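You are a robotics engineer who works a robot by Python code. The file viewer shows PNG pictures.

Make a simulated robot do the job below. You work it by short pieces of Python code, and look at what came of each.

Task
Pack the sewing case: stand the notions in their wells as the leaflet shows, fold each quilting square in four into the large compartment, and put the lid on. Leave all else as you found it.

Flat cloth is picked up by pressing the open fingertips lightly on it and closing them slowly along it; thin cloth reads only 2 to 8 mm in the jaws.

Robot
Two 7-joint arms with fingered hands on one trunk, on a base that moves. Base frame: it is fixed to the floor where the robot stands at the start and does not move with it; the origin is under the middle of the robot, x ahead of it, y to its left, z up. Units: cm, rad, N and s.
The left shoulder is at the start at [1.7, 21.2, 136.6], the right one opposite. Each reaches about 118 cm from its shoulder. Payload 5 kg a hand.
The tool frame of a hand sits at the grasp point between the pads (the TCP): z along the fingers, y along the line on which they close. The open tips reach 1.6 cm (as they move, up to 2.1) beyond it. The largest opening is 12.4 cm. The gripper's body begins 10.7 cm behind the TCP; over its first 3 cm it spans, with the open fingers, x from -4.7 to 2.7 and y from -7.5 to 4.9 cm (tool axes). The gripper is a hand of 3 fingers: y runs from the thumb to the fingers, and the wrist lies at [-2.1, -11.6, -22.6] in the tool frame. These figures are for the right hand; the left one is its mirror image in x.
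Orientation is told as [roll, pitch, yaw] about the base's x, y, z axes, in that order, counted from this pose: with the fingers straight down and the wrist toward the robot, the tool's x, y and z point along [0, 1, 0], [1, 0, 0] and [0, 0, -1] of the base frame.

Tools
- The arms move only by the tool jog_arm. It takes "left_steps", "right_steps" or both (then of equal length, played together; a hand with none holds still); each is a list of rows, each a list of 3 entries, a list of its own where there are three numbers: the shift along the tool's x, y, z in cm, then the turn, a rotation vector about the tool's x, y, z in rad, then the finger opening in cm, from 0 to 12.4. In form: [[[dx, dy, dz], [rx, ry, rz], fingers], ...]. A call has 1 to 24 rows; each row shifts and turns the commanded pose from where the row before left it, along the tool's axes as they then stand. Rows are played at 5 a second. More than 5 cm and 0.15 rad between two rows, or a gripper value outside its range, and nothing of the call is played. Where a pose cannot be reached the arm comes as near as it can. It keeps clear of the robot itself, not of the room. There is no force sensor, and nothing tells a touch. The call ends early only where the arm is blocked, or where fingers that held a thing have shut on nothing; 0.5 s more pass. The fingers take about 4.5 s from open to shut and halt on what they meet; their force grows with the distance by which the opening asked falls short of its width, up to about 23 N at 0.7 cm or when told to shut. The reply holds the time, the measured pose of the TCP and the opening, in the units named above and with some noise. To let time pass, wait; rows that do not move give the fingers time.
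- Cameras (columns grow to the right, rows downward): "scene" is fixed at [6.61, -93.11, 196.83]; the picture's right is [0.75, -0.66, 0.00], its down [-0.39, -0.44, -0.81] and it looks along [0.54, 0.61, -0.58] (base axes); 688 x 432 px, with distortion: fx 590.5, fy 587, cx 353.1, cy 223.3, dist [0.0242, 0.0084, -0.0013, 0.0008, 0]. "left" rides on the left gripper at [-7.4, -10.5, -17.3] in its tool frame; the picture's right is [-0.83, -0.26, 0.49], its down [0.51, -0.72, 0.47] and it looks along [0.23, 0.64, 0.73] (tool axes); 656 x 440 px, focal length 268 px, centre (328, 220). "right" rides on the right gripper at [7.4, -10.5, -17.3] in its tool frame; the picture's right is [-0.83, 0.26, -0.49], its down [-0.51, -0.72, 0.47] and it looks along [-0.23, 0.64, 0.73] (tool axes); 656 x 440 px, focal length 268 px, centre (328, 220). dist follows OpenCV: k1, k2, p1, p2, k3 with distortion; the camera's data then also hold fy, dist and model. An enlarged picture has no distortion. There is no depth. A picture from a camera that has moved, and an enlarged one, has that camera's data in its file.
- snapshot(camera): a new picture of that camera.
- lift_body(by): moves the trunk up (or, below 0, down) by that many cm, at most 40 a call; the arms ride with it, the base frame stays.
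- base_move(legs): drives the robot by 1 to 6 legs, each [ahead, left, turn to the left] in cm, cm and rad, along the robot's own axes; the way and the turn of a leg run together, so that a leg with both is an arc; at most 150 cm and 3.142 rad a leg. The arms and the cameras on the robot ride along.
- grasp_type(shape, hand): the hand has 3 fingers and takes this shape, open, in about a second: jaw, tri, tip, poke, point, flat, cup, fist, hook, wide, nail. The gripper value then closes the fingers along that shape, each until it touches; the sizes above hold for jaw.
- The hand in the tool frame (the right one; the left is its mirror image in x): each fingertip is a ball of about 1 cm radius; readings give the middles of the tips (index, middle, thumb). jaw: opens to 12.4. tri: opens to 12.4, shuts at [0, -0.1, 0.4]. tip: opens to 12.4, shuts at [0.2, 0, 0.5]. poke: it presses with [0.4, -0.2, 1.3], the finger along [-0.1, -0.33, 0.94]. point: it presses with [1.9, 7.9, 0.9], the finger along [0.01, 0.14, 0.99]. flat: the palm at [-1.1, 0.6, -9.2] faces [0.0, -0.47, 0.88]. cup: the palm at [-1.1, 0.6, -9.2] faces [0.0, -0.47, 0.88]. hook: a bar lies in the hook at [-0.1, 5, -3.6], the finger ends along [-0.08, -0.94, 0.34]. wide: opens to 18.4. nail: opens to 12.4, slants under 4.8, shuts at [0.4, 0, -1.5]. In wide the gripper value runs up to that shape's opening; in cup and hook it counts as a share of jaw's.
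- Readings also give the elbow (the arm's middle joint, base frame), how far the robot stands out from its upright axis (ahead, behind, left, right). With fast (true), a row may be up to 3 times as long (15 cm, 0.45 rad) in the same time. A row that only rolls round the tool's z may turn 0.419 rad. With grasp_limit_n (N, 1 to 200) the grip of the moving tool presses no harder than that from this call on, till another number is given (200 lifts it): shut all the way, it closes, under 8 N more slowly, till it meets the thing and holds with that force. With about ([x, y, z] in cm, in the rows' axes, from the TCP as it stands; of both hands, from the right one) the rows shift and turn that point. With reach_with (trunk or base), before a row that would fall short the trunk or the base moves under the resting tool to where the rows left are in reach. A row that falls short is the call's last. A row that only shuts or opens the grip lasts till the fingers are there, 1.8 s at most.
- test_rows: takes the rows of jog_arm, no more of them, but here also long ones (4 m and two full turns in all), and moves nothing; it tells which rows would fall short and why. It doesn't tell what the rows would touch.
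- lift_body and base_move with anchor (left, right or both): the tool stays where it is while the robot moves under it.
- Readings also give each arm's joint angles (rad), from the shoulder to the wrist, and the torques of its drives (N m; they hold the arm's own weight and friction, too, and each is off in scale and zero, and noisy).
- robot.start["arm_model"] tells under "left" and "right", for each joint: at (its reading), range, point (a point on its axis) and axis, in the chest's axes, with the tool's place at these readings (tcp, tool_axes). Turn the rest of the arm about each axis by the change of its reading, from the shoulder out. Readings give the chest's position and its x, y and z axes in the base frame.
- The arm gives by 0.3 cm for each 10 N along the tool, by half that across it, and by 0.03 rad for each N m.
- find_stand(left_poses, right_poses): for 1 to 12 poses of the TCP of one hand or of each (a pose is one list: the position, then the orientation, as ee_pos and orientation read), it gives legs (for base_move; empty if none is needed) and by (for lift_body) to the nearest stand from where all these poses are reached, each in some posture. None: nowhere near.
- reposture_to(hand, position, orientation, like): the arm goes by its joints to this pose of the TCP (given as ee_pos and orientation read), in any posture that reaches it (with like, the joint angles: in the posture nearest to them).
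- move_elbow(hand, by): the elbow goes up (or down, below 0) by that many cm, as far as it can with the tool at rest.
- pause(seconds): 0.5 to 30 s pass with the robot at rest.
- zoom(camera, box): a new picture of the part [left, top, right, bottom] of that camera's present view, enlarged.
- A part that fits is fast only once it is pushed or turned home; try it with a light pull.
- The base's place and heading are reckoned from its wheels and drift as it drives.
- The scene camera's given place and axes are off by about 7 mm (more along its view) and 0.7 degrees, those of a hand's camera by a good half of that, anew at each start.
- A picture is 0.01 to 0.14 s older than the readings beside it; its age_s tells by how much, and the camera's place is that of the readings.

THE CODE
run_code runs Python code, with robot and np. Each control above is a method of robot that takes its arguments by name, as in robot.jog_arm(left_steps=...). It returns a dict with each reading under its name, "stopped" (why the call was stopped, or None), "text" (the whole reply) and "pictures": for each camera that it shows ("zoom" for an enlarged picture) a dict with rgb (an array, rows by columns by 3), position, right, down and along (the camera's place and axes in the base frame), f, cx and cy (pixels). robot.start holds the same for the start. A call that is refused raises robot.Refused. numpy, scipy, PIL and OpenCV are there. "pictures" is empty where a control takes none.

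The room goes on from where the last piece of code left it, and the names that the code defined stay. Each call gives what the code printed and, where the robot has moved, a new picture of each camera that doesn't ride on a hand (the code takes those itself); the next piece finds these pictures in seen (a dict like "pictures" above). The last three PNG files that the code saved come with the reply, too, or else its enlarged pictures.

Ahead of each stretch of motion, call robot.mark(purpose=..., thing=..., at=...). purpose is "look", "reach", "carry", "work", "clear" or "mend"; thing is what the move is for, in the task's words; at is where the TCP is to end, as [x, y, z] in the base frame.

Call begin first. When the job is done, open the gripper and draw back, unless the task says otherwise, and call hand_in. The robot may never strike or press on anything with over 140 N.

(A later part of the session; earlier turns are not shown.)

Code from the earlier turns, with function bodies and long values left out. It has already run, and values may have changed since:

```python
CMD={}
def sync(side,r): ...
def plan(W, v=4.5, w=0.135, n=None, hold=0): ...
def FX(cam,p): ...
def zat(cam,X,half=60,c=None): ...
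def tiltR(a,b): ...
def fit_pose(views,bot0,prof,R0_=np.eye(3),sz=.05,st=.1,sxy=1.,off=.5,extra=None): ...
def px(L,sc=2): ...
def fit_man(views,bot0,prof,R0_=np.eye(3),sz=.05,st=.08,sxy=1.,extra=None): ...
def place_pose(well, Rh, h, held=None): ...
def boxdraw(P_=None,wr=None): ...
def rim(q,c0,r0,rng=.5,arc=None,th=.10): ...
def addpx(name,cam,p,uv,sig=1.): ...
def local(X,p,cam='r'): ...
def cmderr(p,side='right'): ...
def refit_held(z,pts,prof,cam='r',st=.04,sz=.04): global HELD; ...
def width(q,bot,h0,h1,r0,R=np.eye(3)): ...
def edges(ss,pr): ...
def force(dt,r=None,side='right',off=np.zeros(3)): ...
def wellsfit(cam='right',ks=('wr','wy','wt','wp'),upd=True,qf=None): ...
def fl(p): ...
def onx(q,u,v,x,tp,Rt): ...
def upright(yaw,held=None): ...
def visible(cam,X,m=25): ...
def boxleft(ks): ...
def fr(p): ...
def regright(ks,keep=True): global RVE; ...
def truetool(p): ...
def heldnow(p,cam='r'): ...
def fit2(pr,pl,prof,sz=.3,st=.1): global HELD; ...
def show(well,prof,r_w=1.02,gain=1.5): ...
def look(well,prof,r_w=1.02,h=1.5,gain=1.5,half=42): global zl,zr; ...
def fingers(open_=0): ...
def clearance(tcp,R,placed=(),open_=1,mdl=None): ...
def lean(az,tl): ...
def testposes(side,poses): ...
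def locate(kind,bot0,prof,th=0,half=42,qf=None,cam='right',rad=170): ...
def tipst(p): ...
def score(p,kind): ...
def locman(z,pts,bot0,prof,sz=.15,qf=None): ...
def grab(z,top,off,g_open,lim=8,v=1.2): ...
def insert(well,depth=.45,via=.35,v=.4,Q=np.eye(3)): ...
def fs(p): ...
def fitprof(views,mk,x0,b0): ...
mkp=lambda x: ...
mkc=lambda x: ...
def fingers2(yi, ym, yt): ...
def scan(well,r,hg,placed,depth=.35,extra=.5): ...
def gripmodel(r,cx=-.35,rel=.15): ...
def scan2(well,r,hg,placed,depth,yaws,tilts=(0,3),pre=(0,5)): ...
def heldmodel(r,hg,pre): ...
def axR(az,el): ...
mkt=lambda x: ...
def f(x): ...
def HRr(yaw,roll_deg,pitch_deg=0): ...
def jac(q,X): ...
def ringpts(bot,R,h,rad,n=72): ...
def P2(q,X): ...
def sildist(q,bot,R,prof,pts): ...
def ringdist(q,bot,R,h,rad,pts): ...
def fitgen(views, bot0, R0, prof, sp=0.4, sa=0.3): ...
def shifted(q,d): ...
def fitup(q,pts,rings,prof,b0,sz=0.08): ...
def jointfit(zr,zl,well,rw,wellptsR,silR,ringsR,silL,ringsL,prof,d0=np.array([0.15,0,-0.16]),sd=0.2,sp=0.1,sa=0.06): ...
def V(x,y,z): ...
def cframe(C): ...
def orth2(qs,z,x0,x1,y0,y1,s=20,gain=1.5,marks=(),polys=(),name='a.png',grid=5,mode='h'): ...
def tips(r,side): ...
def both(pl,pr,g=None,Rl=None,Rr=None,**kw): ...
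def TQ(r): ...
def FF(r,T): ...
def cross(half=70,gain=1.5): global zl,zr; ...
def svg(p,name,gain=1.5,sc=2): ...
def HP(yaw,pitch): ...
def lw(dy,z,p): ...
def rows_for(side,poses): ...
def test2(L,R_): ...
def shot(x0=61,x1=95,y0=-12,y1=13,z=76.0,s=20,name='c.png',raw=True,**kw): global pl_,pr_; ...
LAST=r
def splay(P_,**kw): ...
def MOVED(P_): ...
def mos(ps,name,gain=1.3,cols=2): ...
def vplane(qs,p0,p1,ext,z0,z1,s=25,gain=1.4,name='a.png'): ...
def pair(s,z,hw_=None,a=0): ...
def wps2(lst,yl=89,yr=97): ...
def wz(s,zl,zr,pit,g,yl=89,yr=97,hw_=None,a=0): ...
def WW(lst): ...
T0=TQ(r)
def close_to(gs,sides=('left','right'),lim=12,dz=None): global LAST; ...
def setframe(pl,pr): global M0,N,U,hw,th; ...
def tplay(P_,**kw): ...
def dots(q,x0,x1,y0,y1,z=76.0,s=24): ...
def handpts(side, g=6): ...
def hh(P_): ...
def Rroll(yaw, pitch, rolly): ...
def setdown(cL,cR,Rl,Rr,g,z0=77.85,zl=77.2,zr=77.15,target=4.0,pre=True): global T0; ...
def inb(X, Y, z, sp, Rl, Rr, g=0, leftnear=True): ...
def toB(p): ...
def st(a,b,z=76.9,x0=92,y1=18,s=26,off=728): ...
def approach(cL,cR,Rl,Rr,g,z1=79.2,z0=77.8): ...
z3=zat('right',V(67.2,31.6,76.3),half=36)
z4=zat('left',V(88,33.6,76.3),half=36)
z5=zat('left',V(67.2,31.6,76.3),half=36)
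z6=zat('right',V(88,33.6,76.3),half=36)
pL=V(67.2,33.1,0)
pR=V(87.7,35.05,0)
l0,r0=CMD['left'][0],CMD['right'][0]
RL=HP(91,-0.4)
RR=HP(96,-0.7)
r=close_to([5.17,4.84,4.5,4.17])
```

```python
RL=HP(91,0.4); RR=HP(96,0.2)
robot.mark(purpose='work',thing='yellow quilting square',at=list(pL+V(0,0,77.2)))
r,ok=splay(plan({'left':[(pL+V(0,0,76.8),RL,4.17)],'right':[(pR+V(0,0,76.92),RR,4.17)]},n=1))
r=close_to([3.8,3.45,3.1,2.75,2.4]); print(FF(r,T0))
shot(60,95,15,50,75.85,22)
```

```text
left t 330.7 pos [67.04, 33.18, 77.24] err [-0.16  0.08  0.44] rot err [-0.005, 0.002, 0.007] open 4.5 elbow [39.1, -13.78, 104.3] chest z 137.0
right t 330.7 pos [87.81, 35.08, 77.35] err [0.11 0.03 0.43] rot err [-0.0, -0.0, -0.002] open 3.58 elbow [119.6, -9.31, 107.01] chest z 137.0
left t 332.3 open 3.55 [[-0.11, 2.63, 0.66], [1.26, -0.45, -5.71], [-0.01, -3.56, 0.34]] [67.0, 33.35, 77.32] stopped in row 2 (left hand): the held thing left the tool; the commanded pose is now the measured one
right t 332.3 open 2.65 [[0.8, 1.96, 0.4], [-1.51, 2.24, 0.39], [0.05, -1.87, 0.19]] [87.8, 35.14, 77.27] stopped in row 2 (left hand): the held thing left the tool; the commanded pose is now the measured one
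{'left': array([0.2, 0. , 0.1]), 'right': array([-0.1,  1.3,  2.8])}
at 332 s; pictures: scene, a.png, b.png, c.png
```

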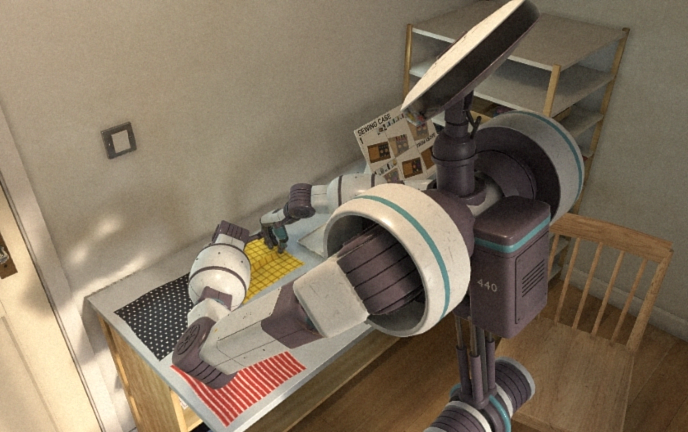

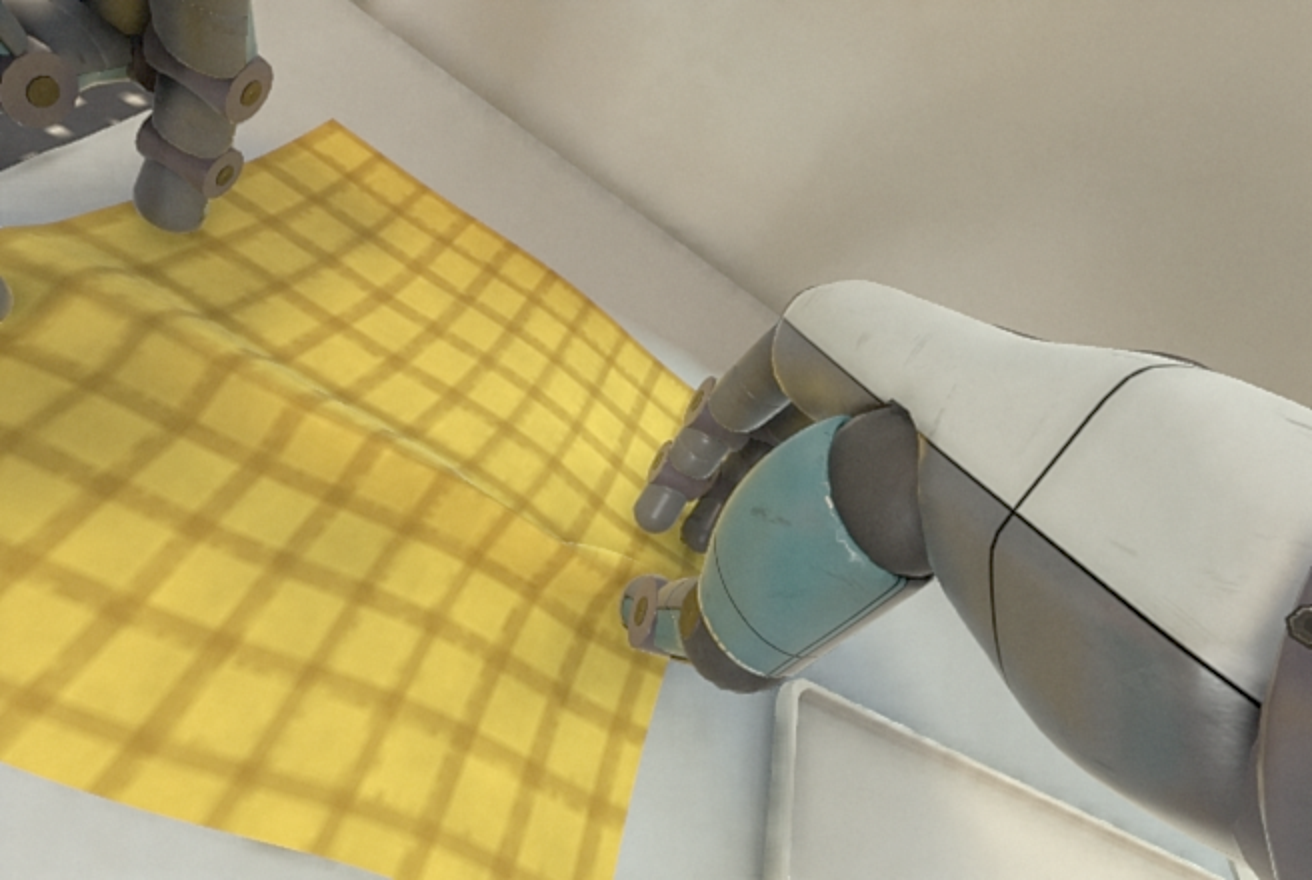

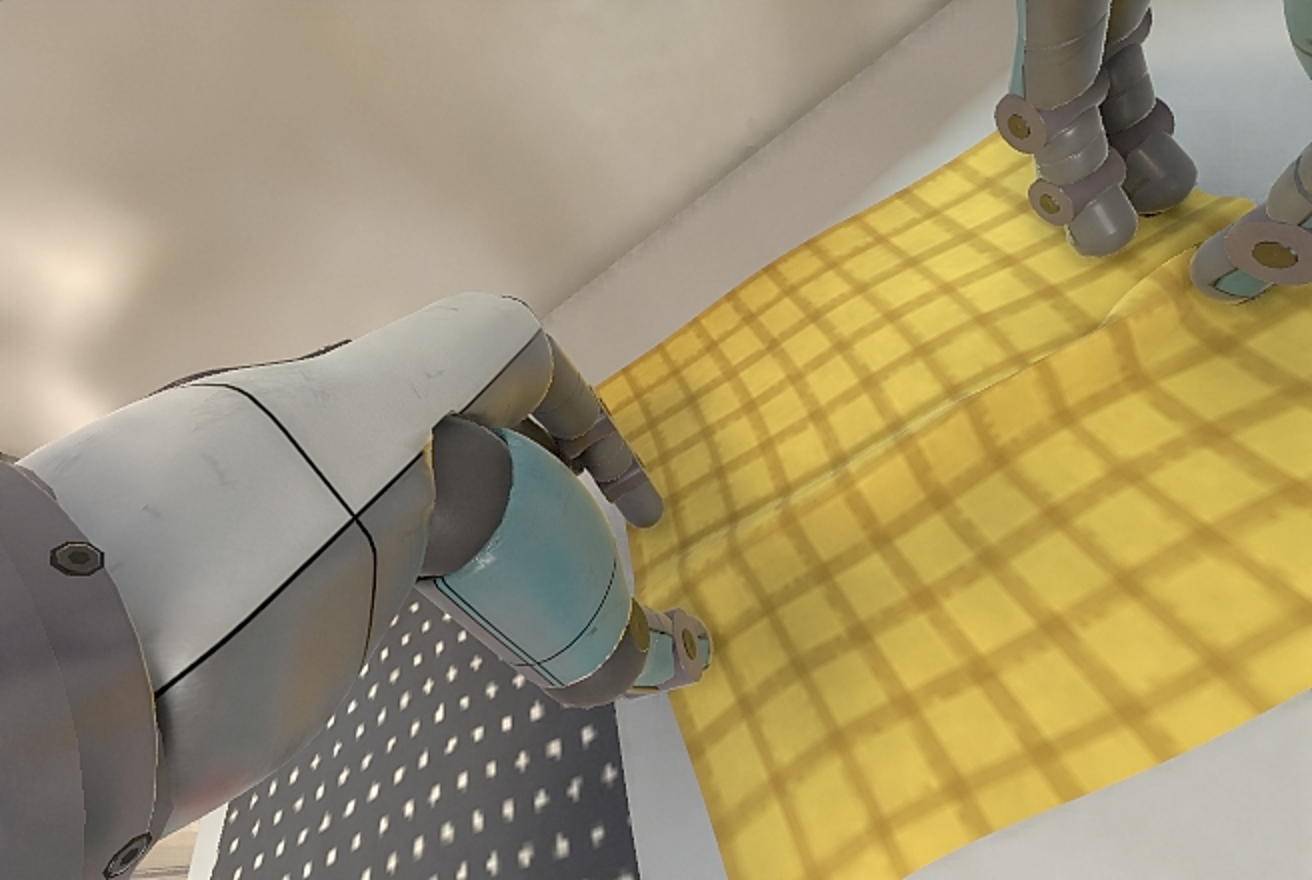

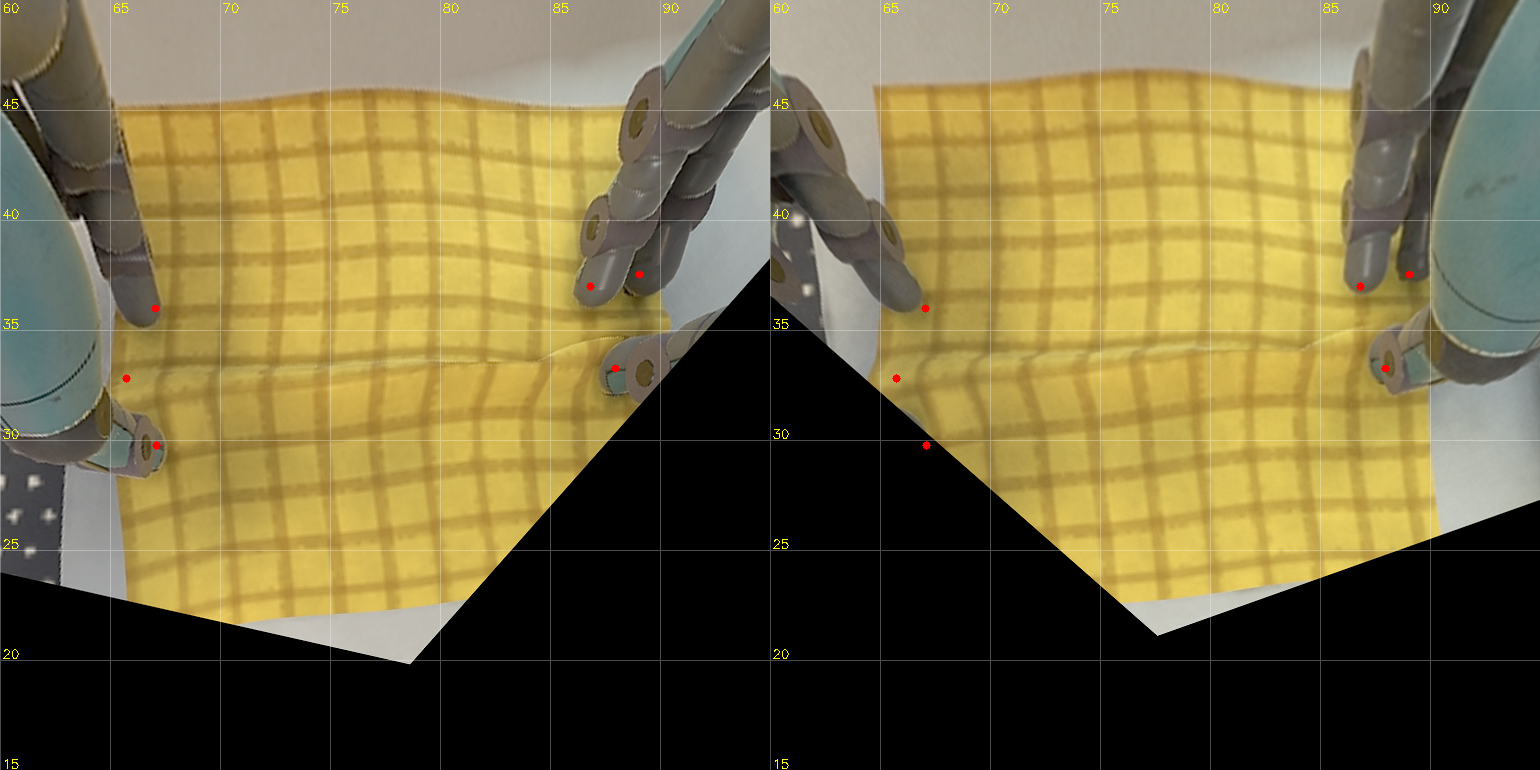

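```python
for s_ in ('left','right'): sync(s_,LAST)
CMD['left'][2]=4.1; CMD['right'][2]=2.65
RL=HP(91.3,0.0); RR=HP(96,0.0)
pL=V(67.0,33.0,0); pR=V(87.8,35.14,0)
robot.mark(purpose='work',thing='yellow quilting square',at=list(pL+V(0,0,77.1)))
gl=[3.8,3.45,3.1,2.75,2.4,2.05]; gr=[2.65,2.65,2.65,2.65,2.35,2.05]
zl_=[77.05,77.0,76.98,76.96,76.93,76.9]; zr_=[77.1,77.08,77.08,77.08,77.05,77.02]
P_={'left':(np.array([pL+V(0,0,z) for z in zl_]),np.array([RL]*6),np.array(gl)),'right':(np.array([pR+V(0,0,z) for z in zr_]),np.array([RR]*6),np.array(gr))}
r,ok=splay(P_); print(FF(r,T0)); print(r['left_fingertips'],r['right_fingertips'])
shot(60,95,15,50,75.85,22)
```

```text
left t 334.8 pos [67.1, 32.96, 77.17] err [ 0.1  -0.04  0.27] rot err [-0.002, -0.005, 0.002] open 1.9 elbow [38.99, -14.01, 104.2] chest z 136.98
right t 334.8 pos [87.78, 35.13, 77.15] err [-0.02 -0.01  0.13] rot err [0.003, 0.002, -0.002] open 1.85 elbow [119.5, -9.3, 106.9] chest z 136.98
{'left': array([ 0.1, -2.1,  5. ]), 'right': array([1.3, 1. , 5.2])}
[[-0.3, 1.33, 0.39], [1.31, -0.41, -6.59], [-0.02, -1.81, 0.27]] [[0.76, 1.27, 0.27], [-1.45, 1.75, 0.29], [0.13, -1.0, 0.11]]
at 335 s; pictures: scene, a.png, b.png, c.png
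```

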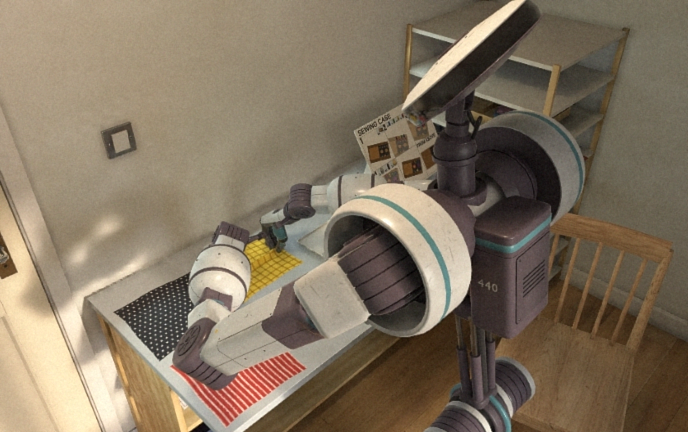

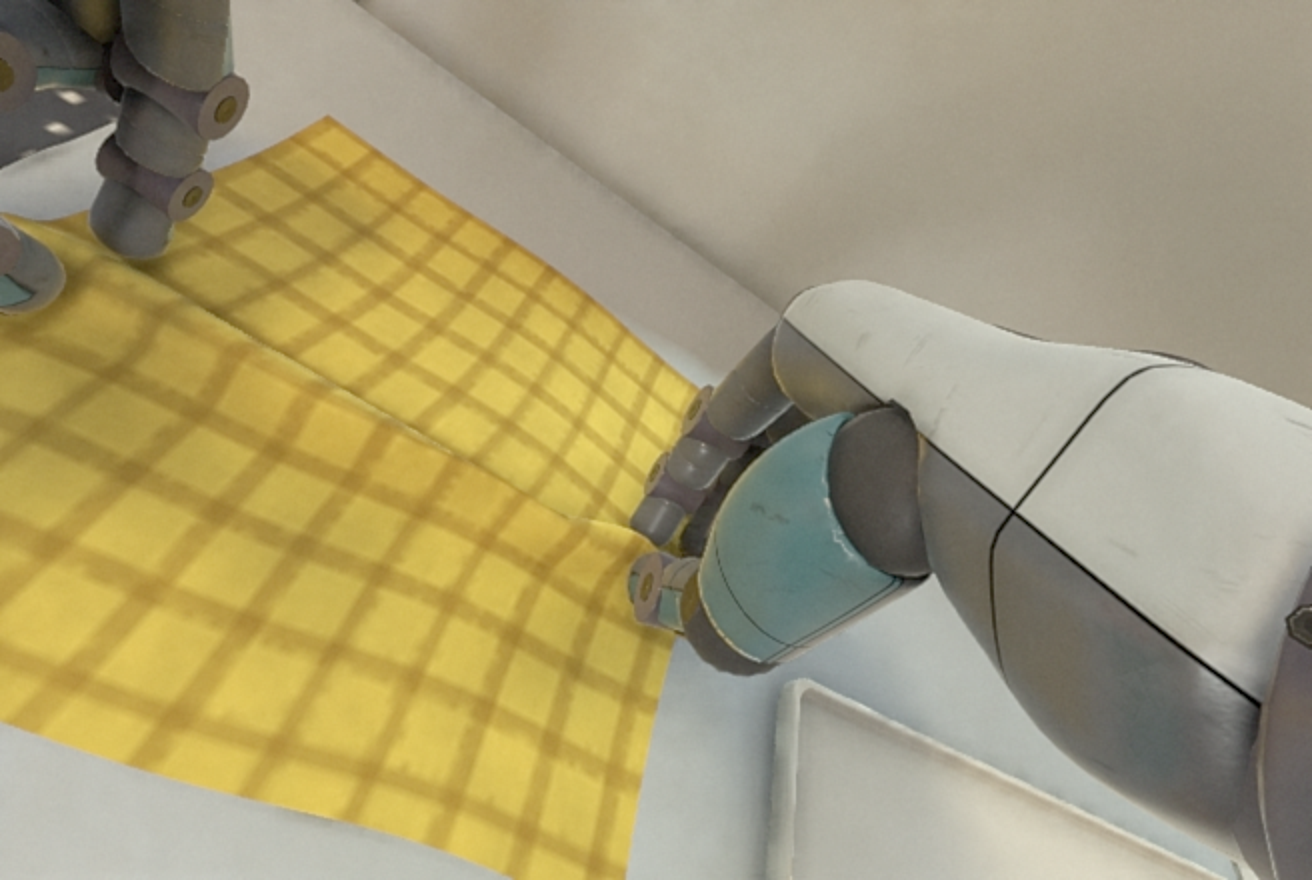

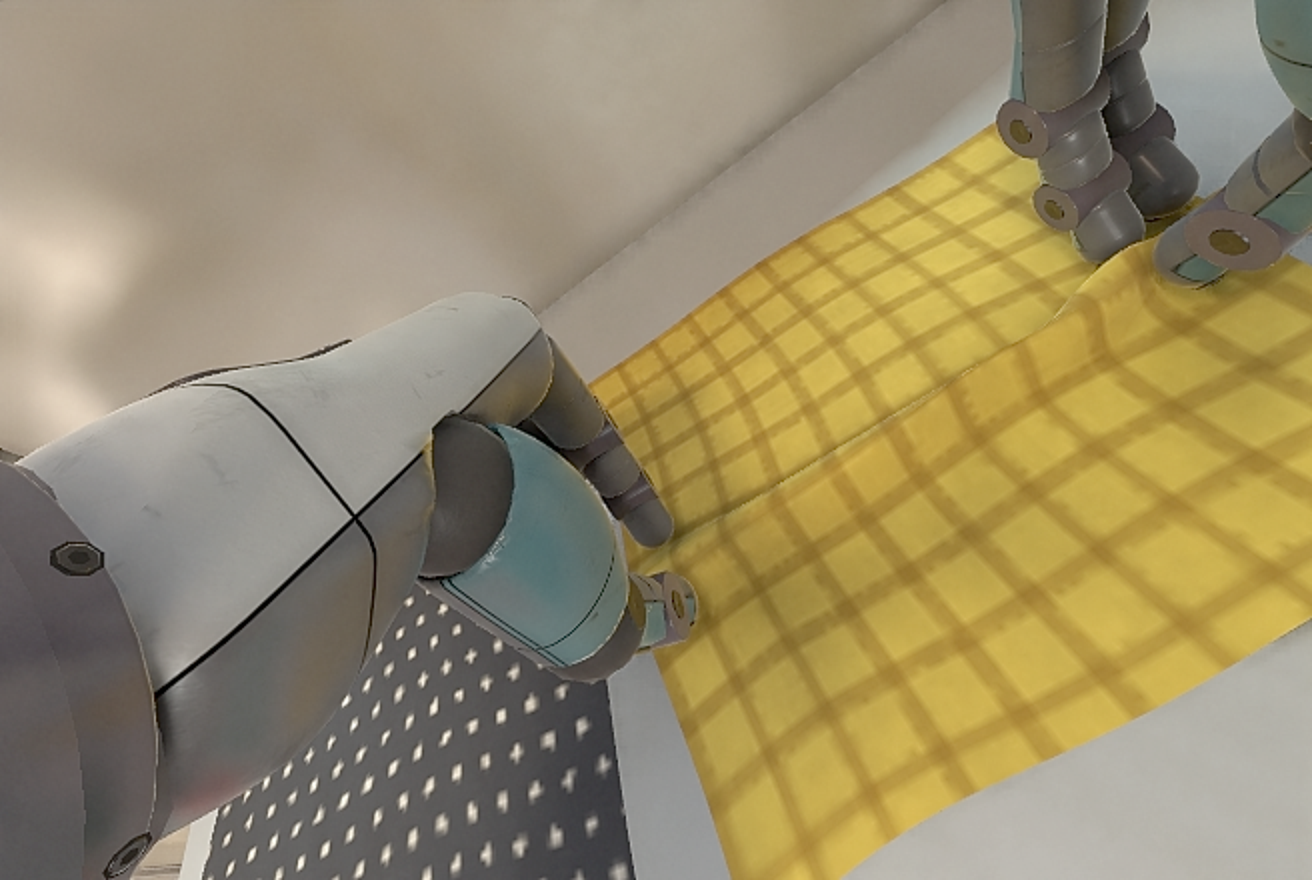

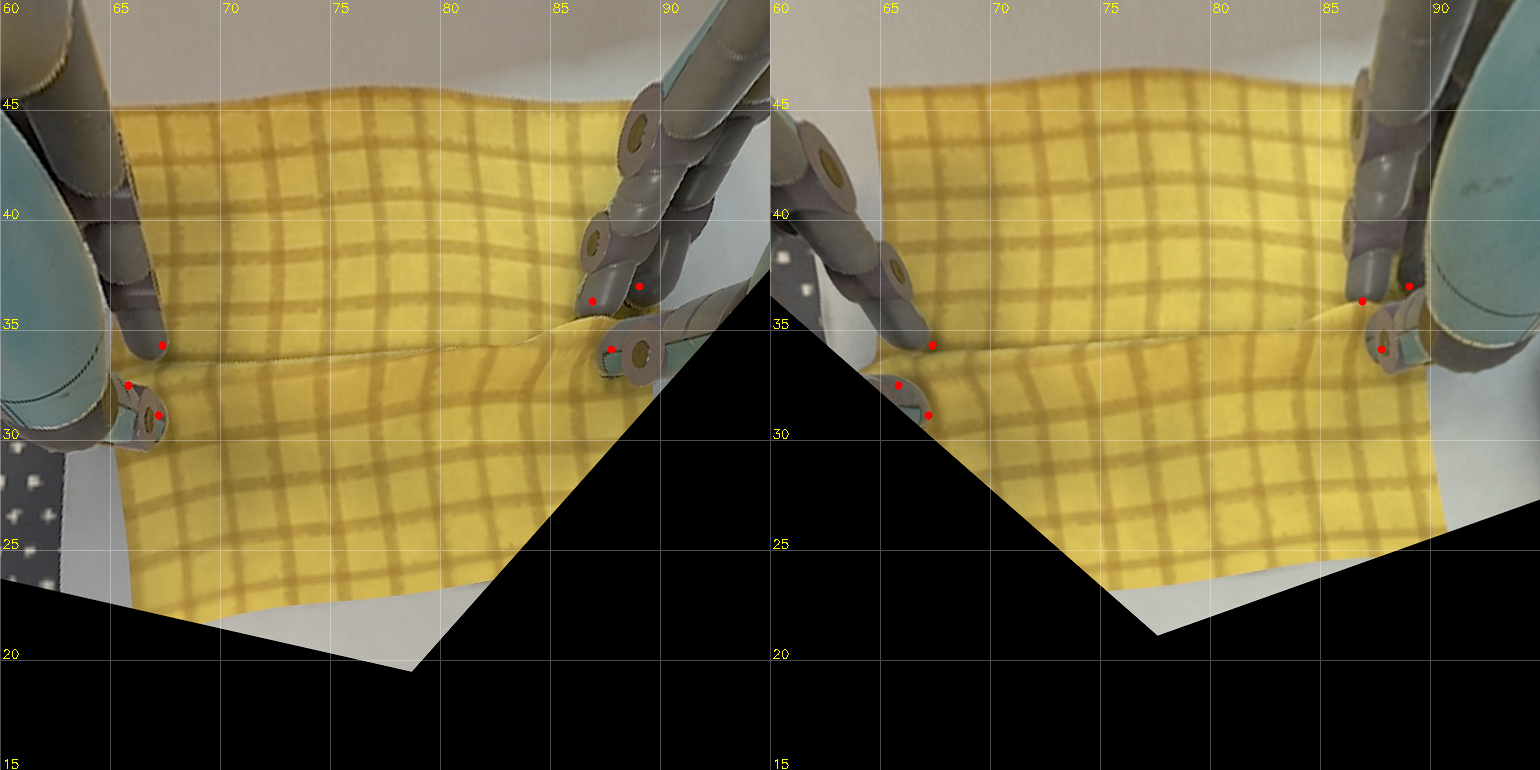

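```python
robot.mark(purpose='mend',thing='yellow quilting square',at=list(pL+V(0,0,77.1)))
pL=V(67.2,33.15,0)
def rowsP(ps,R,gs): return (np.array(ps),np.array([R]*len(ps)),np.array(gs,float))
zl_=[77.5,77.9,77.9,77.9,77.9,77.8,77.5,77.2,77.02]; gl=[2.05,2.05,2.8,3.6,4.4,5,5,5,5]
gr=[1.7,1.35,0,0,0,0,0,0,0]
P_={'left':rowsP([pL+V(0,0,z) for z in zl_],RL,gl),'right':rowsP([pR+V(0,0,77.02)]*9,RR,gr)}
r,ok=splay(P_); print(FF(r,T0)); print(r['left_fingertips'],r['right_fingertips'])
shot(60,95,15,50,75.85,22)
```

```text
left t 339.1 pos [67.24, 33.16, 77.22] err [0.04 0.01 0.2 ] rot err [0.0, -0.003, 0.002] open 4.88 elbow [39.19, -13.91, 104.1] chest z 137.0
right t 339.1 pos [87.81, 35.21, 77.23] err [0.01 0.07 0.21] rot err [0.007, 0.005, -0.004] open 0.9 elbow [119.61, -9.39, 106.98] chest z 137.0
{'left': array([-1.1,  0.3,  4.4]), 'right': array([0.7, 1. , 7.1])}
[[-0.05, 3.44, 0.47], [1.22, -0.38, -5.74], [0.09, -3.57, 0.43]] [[0.94, 1.11, 0.37], [-1.51, 1.2, 0.28], [-0.04, -0.52, 0.12]]
at 339 s; pictures: scene, a.png, b.png, c.png
```

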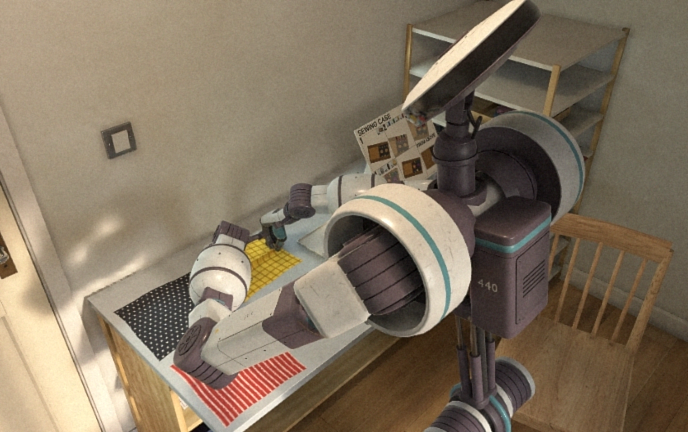

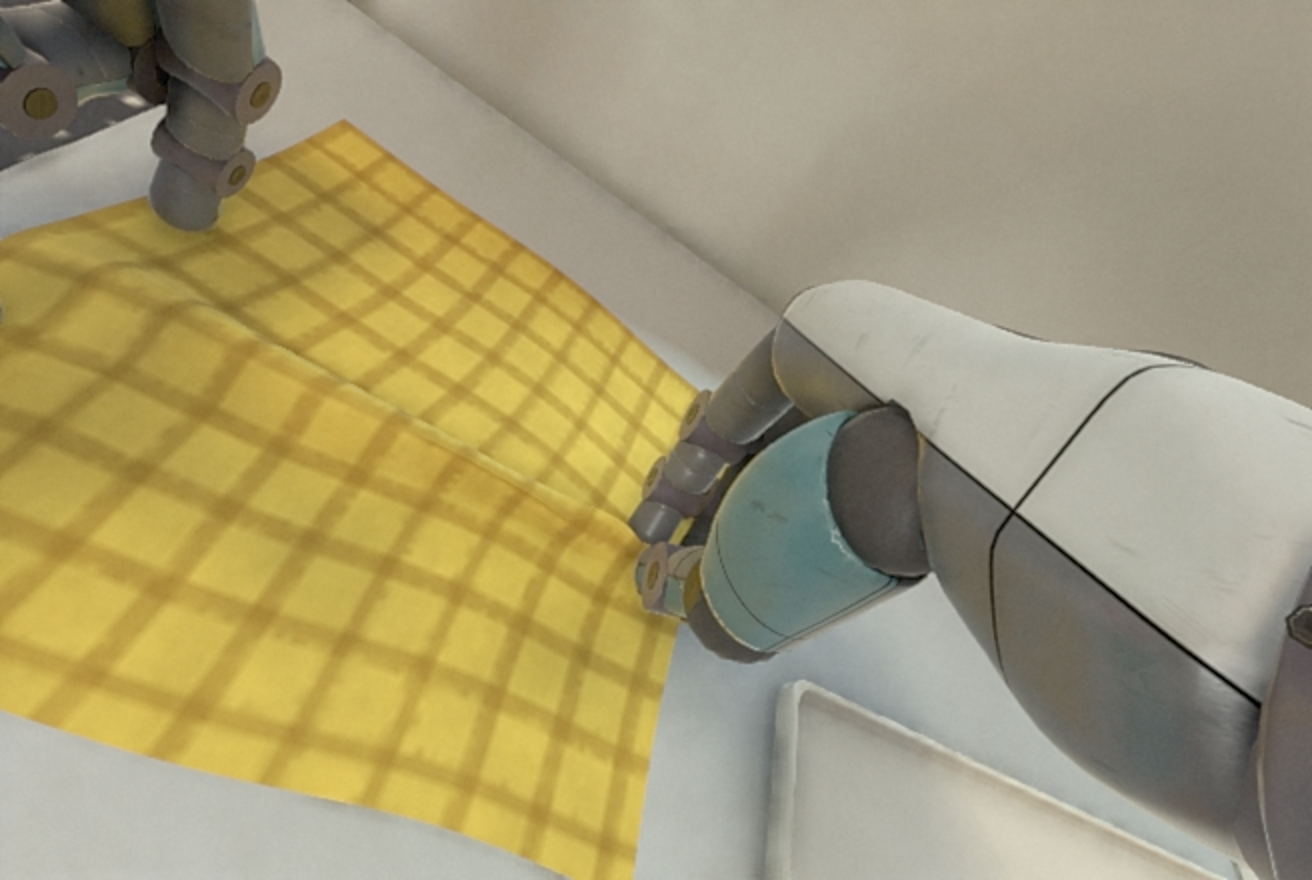

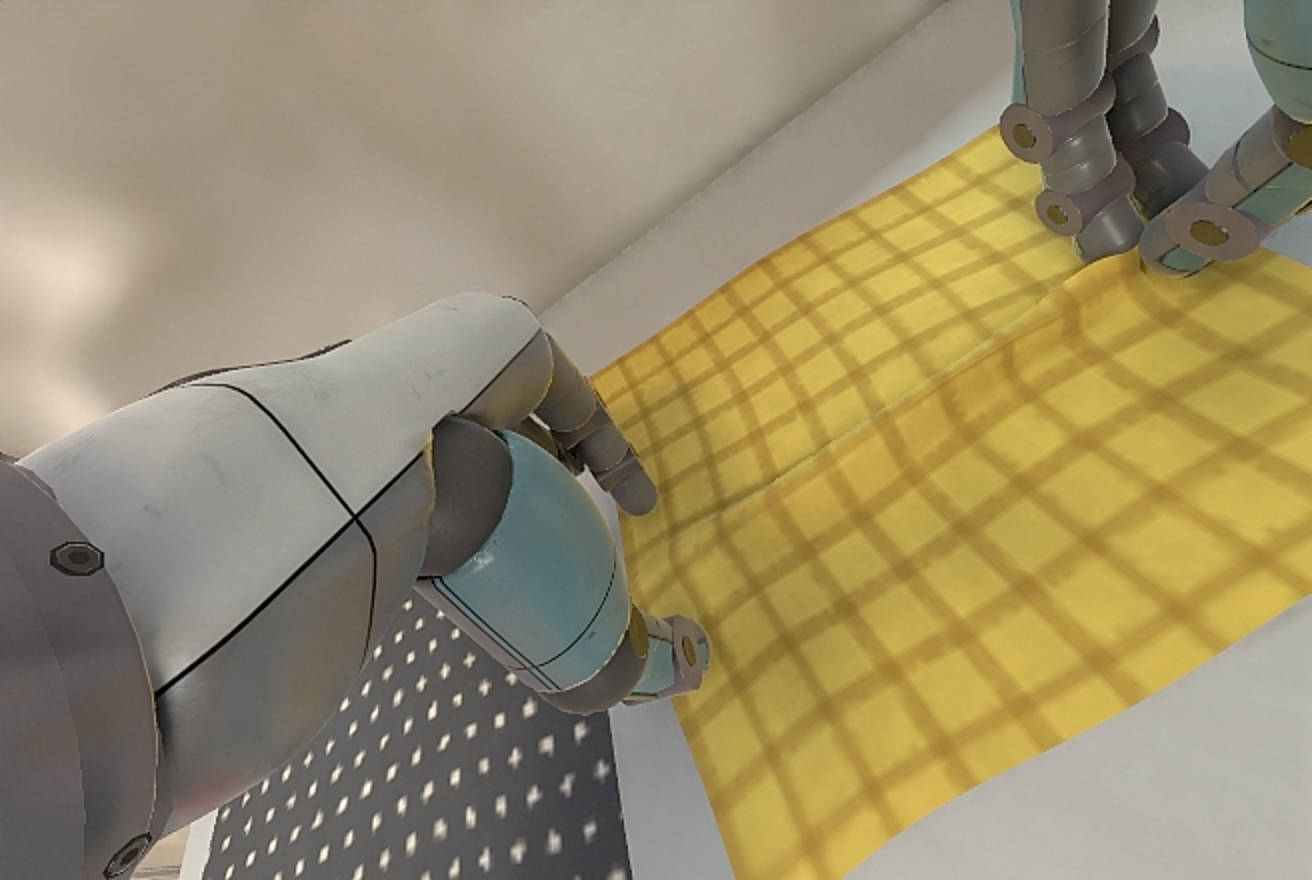

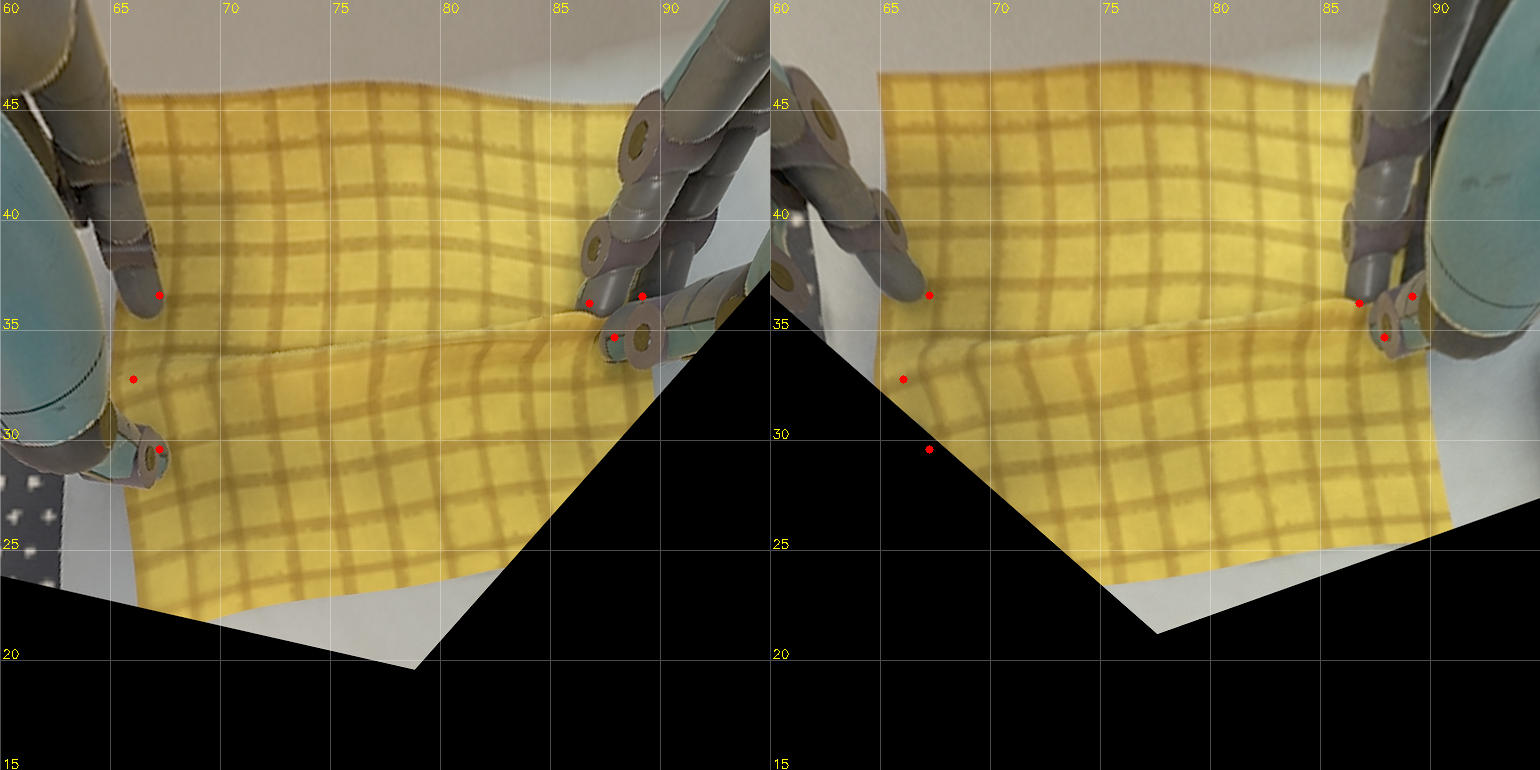

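```python
robot.mark(purpose='mend',thing='yellow quilting square',at=list(pL+V(0,0,77.0)))
RL=HP(91.3,-0.25)
gl=[5,4.7,4.4,4.1,3.8,3.5,3.2]; zl_=[76.98,76.98,76.97,76.96,76.95,76.94,76.92]
P_={'left':rowsP([pL+V(0,0,z) for z in zl_],RL,gl),'right':rowsP([pR+V(0,0,z) for z in [77.3,77.5,77.5,77.5,77.5,77.5,77.5]],RR,[0]*7)}
r,ok=splay(P_); print(FF(r,T0)); print(r['left_fingertips'],r['right_fingertips'])
shot(60,95,15,50,75.85,22)
```

```text
STOP: stopped in row 7 (left hand): the held thing left the tool; the commanded pose is now the measured one {'left': ([67.3, 33.31, 77.31], 3.7), 'right': ([87.78, 35.17, 77.4], 0.9)}
{'left': array([-0.1, -0.4,  0.9]), 'right': array([-0.1,  0.1,  0.1])}
[[-0.13, 2.54, 0.44], [1.14, -0.51, -5.72], [0.13, -3.29, 0.4]] [[0.94, 1.11, 0.37], [-1.51, 1.2, 0.28], [-0.04, -0.52, 0.12]]
at 343 s; pictures: scene, a.png, b.png, c.png
```

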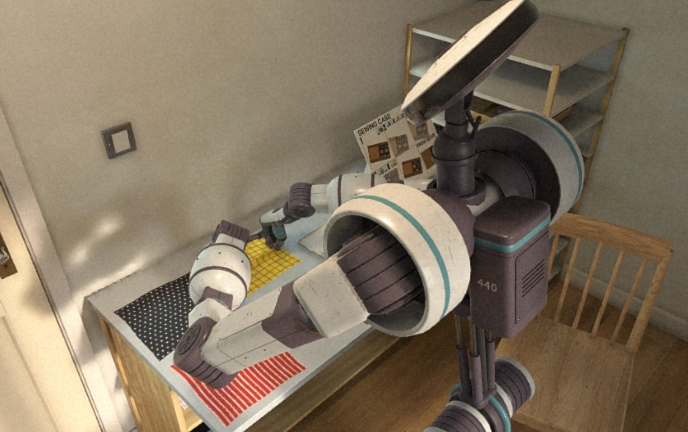

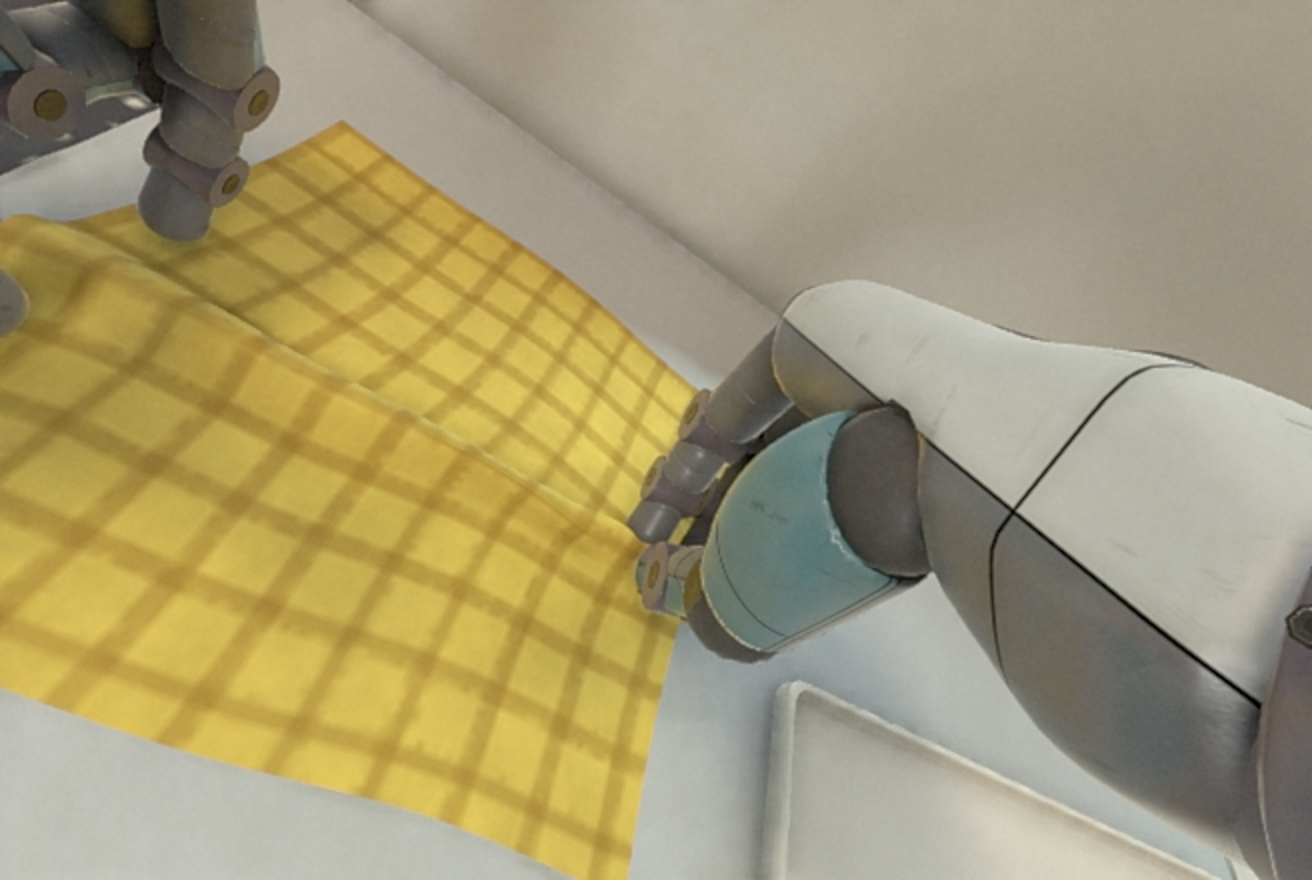

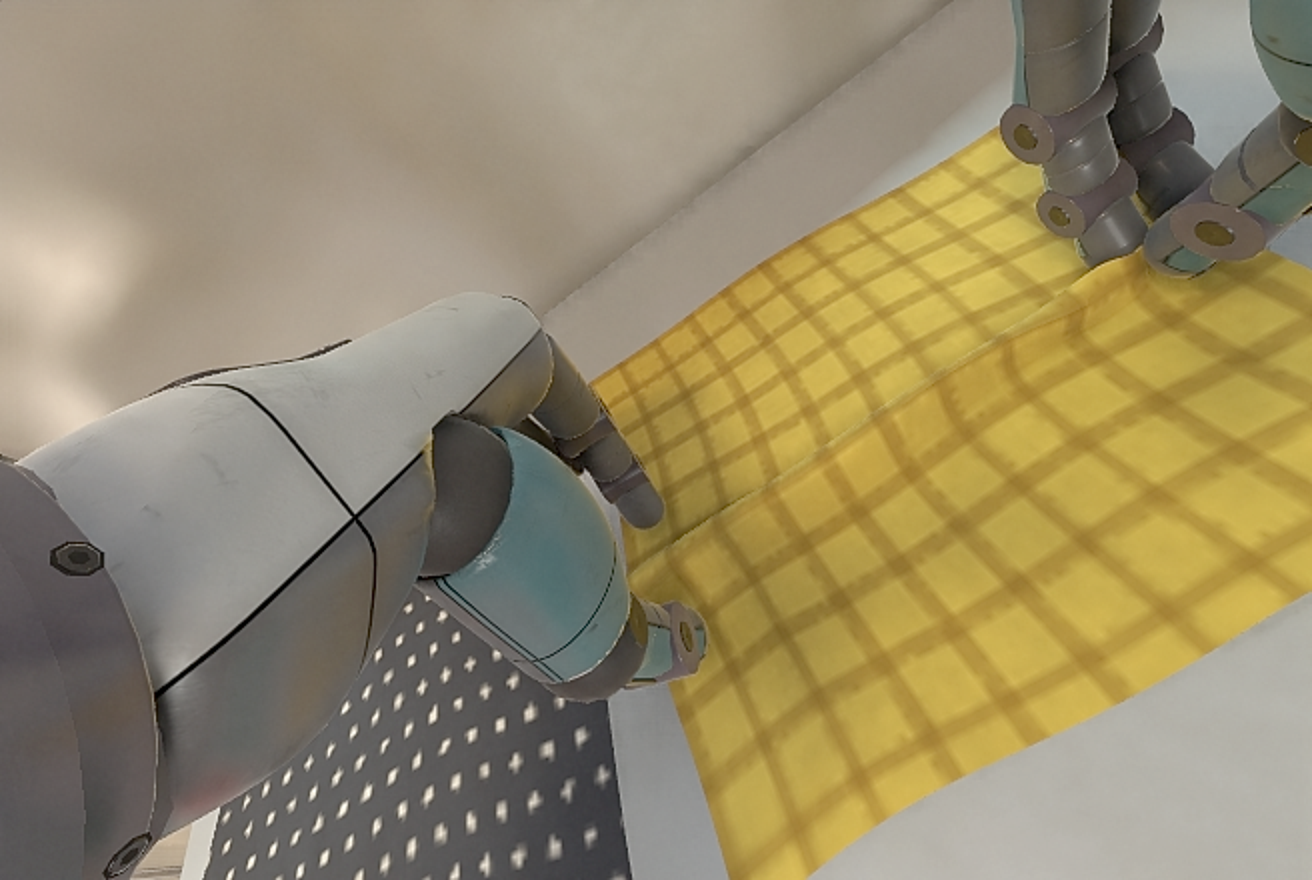

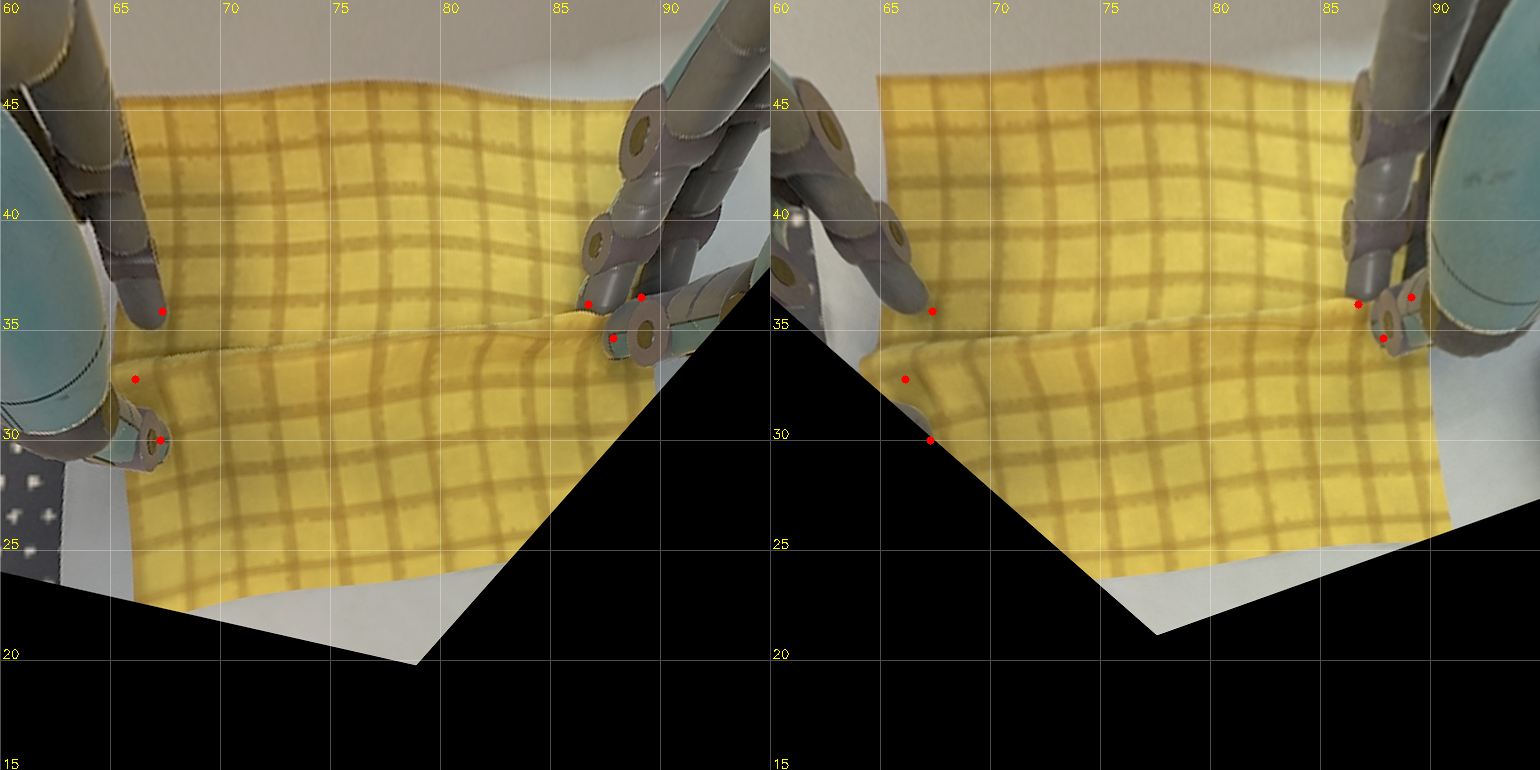

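```python
print(CMD['left'][0],CMD['right'][0],CMD['left'][2],CMD['right'][2])
pL=V(67.3,33.2,0)
robot.mark(purpose='mend',thing='yellow quilting square',at=list(pL+V(0,0,77.0)))
gl=[3.8,3.8,3.45,3.1,2.75,2.4,2.05]; zl_=[77.2,77.1,77.08,77.06,77.03,77.0,76.97]; pit=[-1.6,-1.6,-1.7,-1.9,-2.1,-2.4,-2.7]
P_={'left':(np.array([pL+V(0,0,z) for z in zl_]),np.array([HP(91.3,p) for p in pit]),np.array(gl))}
r,ok=splay(P_); print(FF(r,T0)); print(r['left_fingertips'],r['right_fingertips'])
shot(60,95,15,50,75.85,22)
```

```text
[67.3  33.31 77.31] [87.78 35.17 77.4 ] 3.2 0.0
left t 345.0 pos [67.34, 33.21, 77.03] err [0.04 0.01 0.06] rot err [0.0, 0.0, 0.002] open 1.88 elbow [39.81, -13.19, 104.51] chest z 137.01
{'left': array([-0. ,  1. ,  2.2]), 'right': array([0.5, 0.1, 0.6])}
[[-0.43, 0.87, 0.19], [1.18, -0.35, -7.01], [-0.09, -1.18, 0.11]] [[0.94, 1.11, 0.37], [-1.51, 1.2, 0.28], [-0.04, -0.52, 0.12]]
at 345 s; pictures: scene, a.png, b.png, c.png
```

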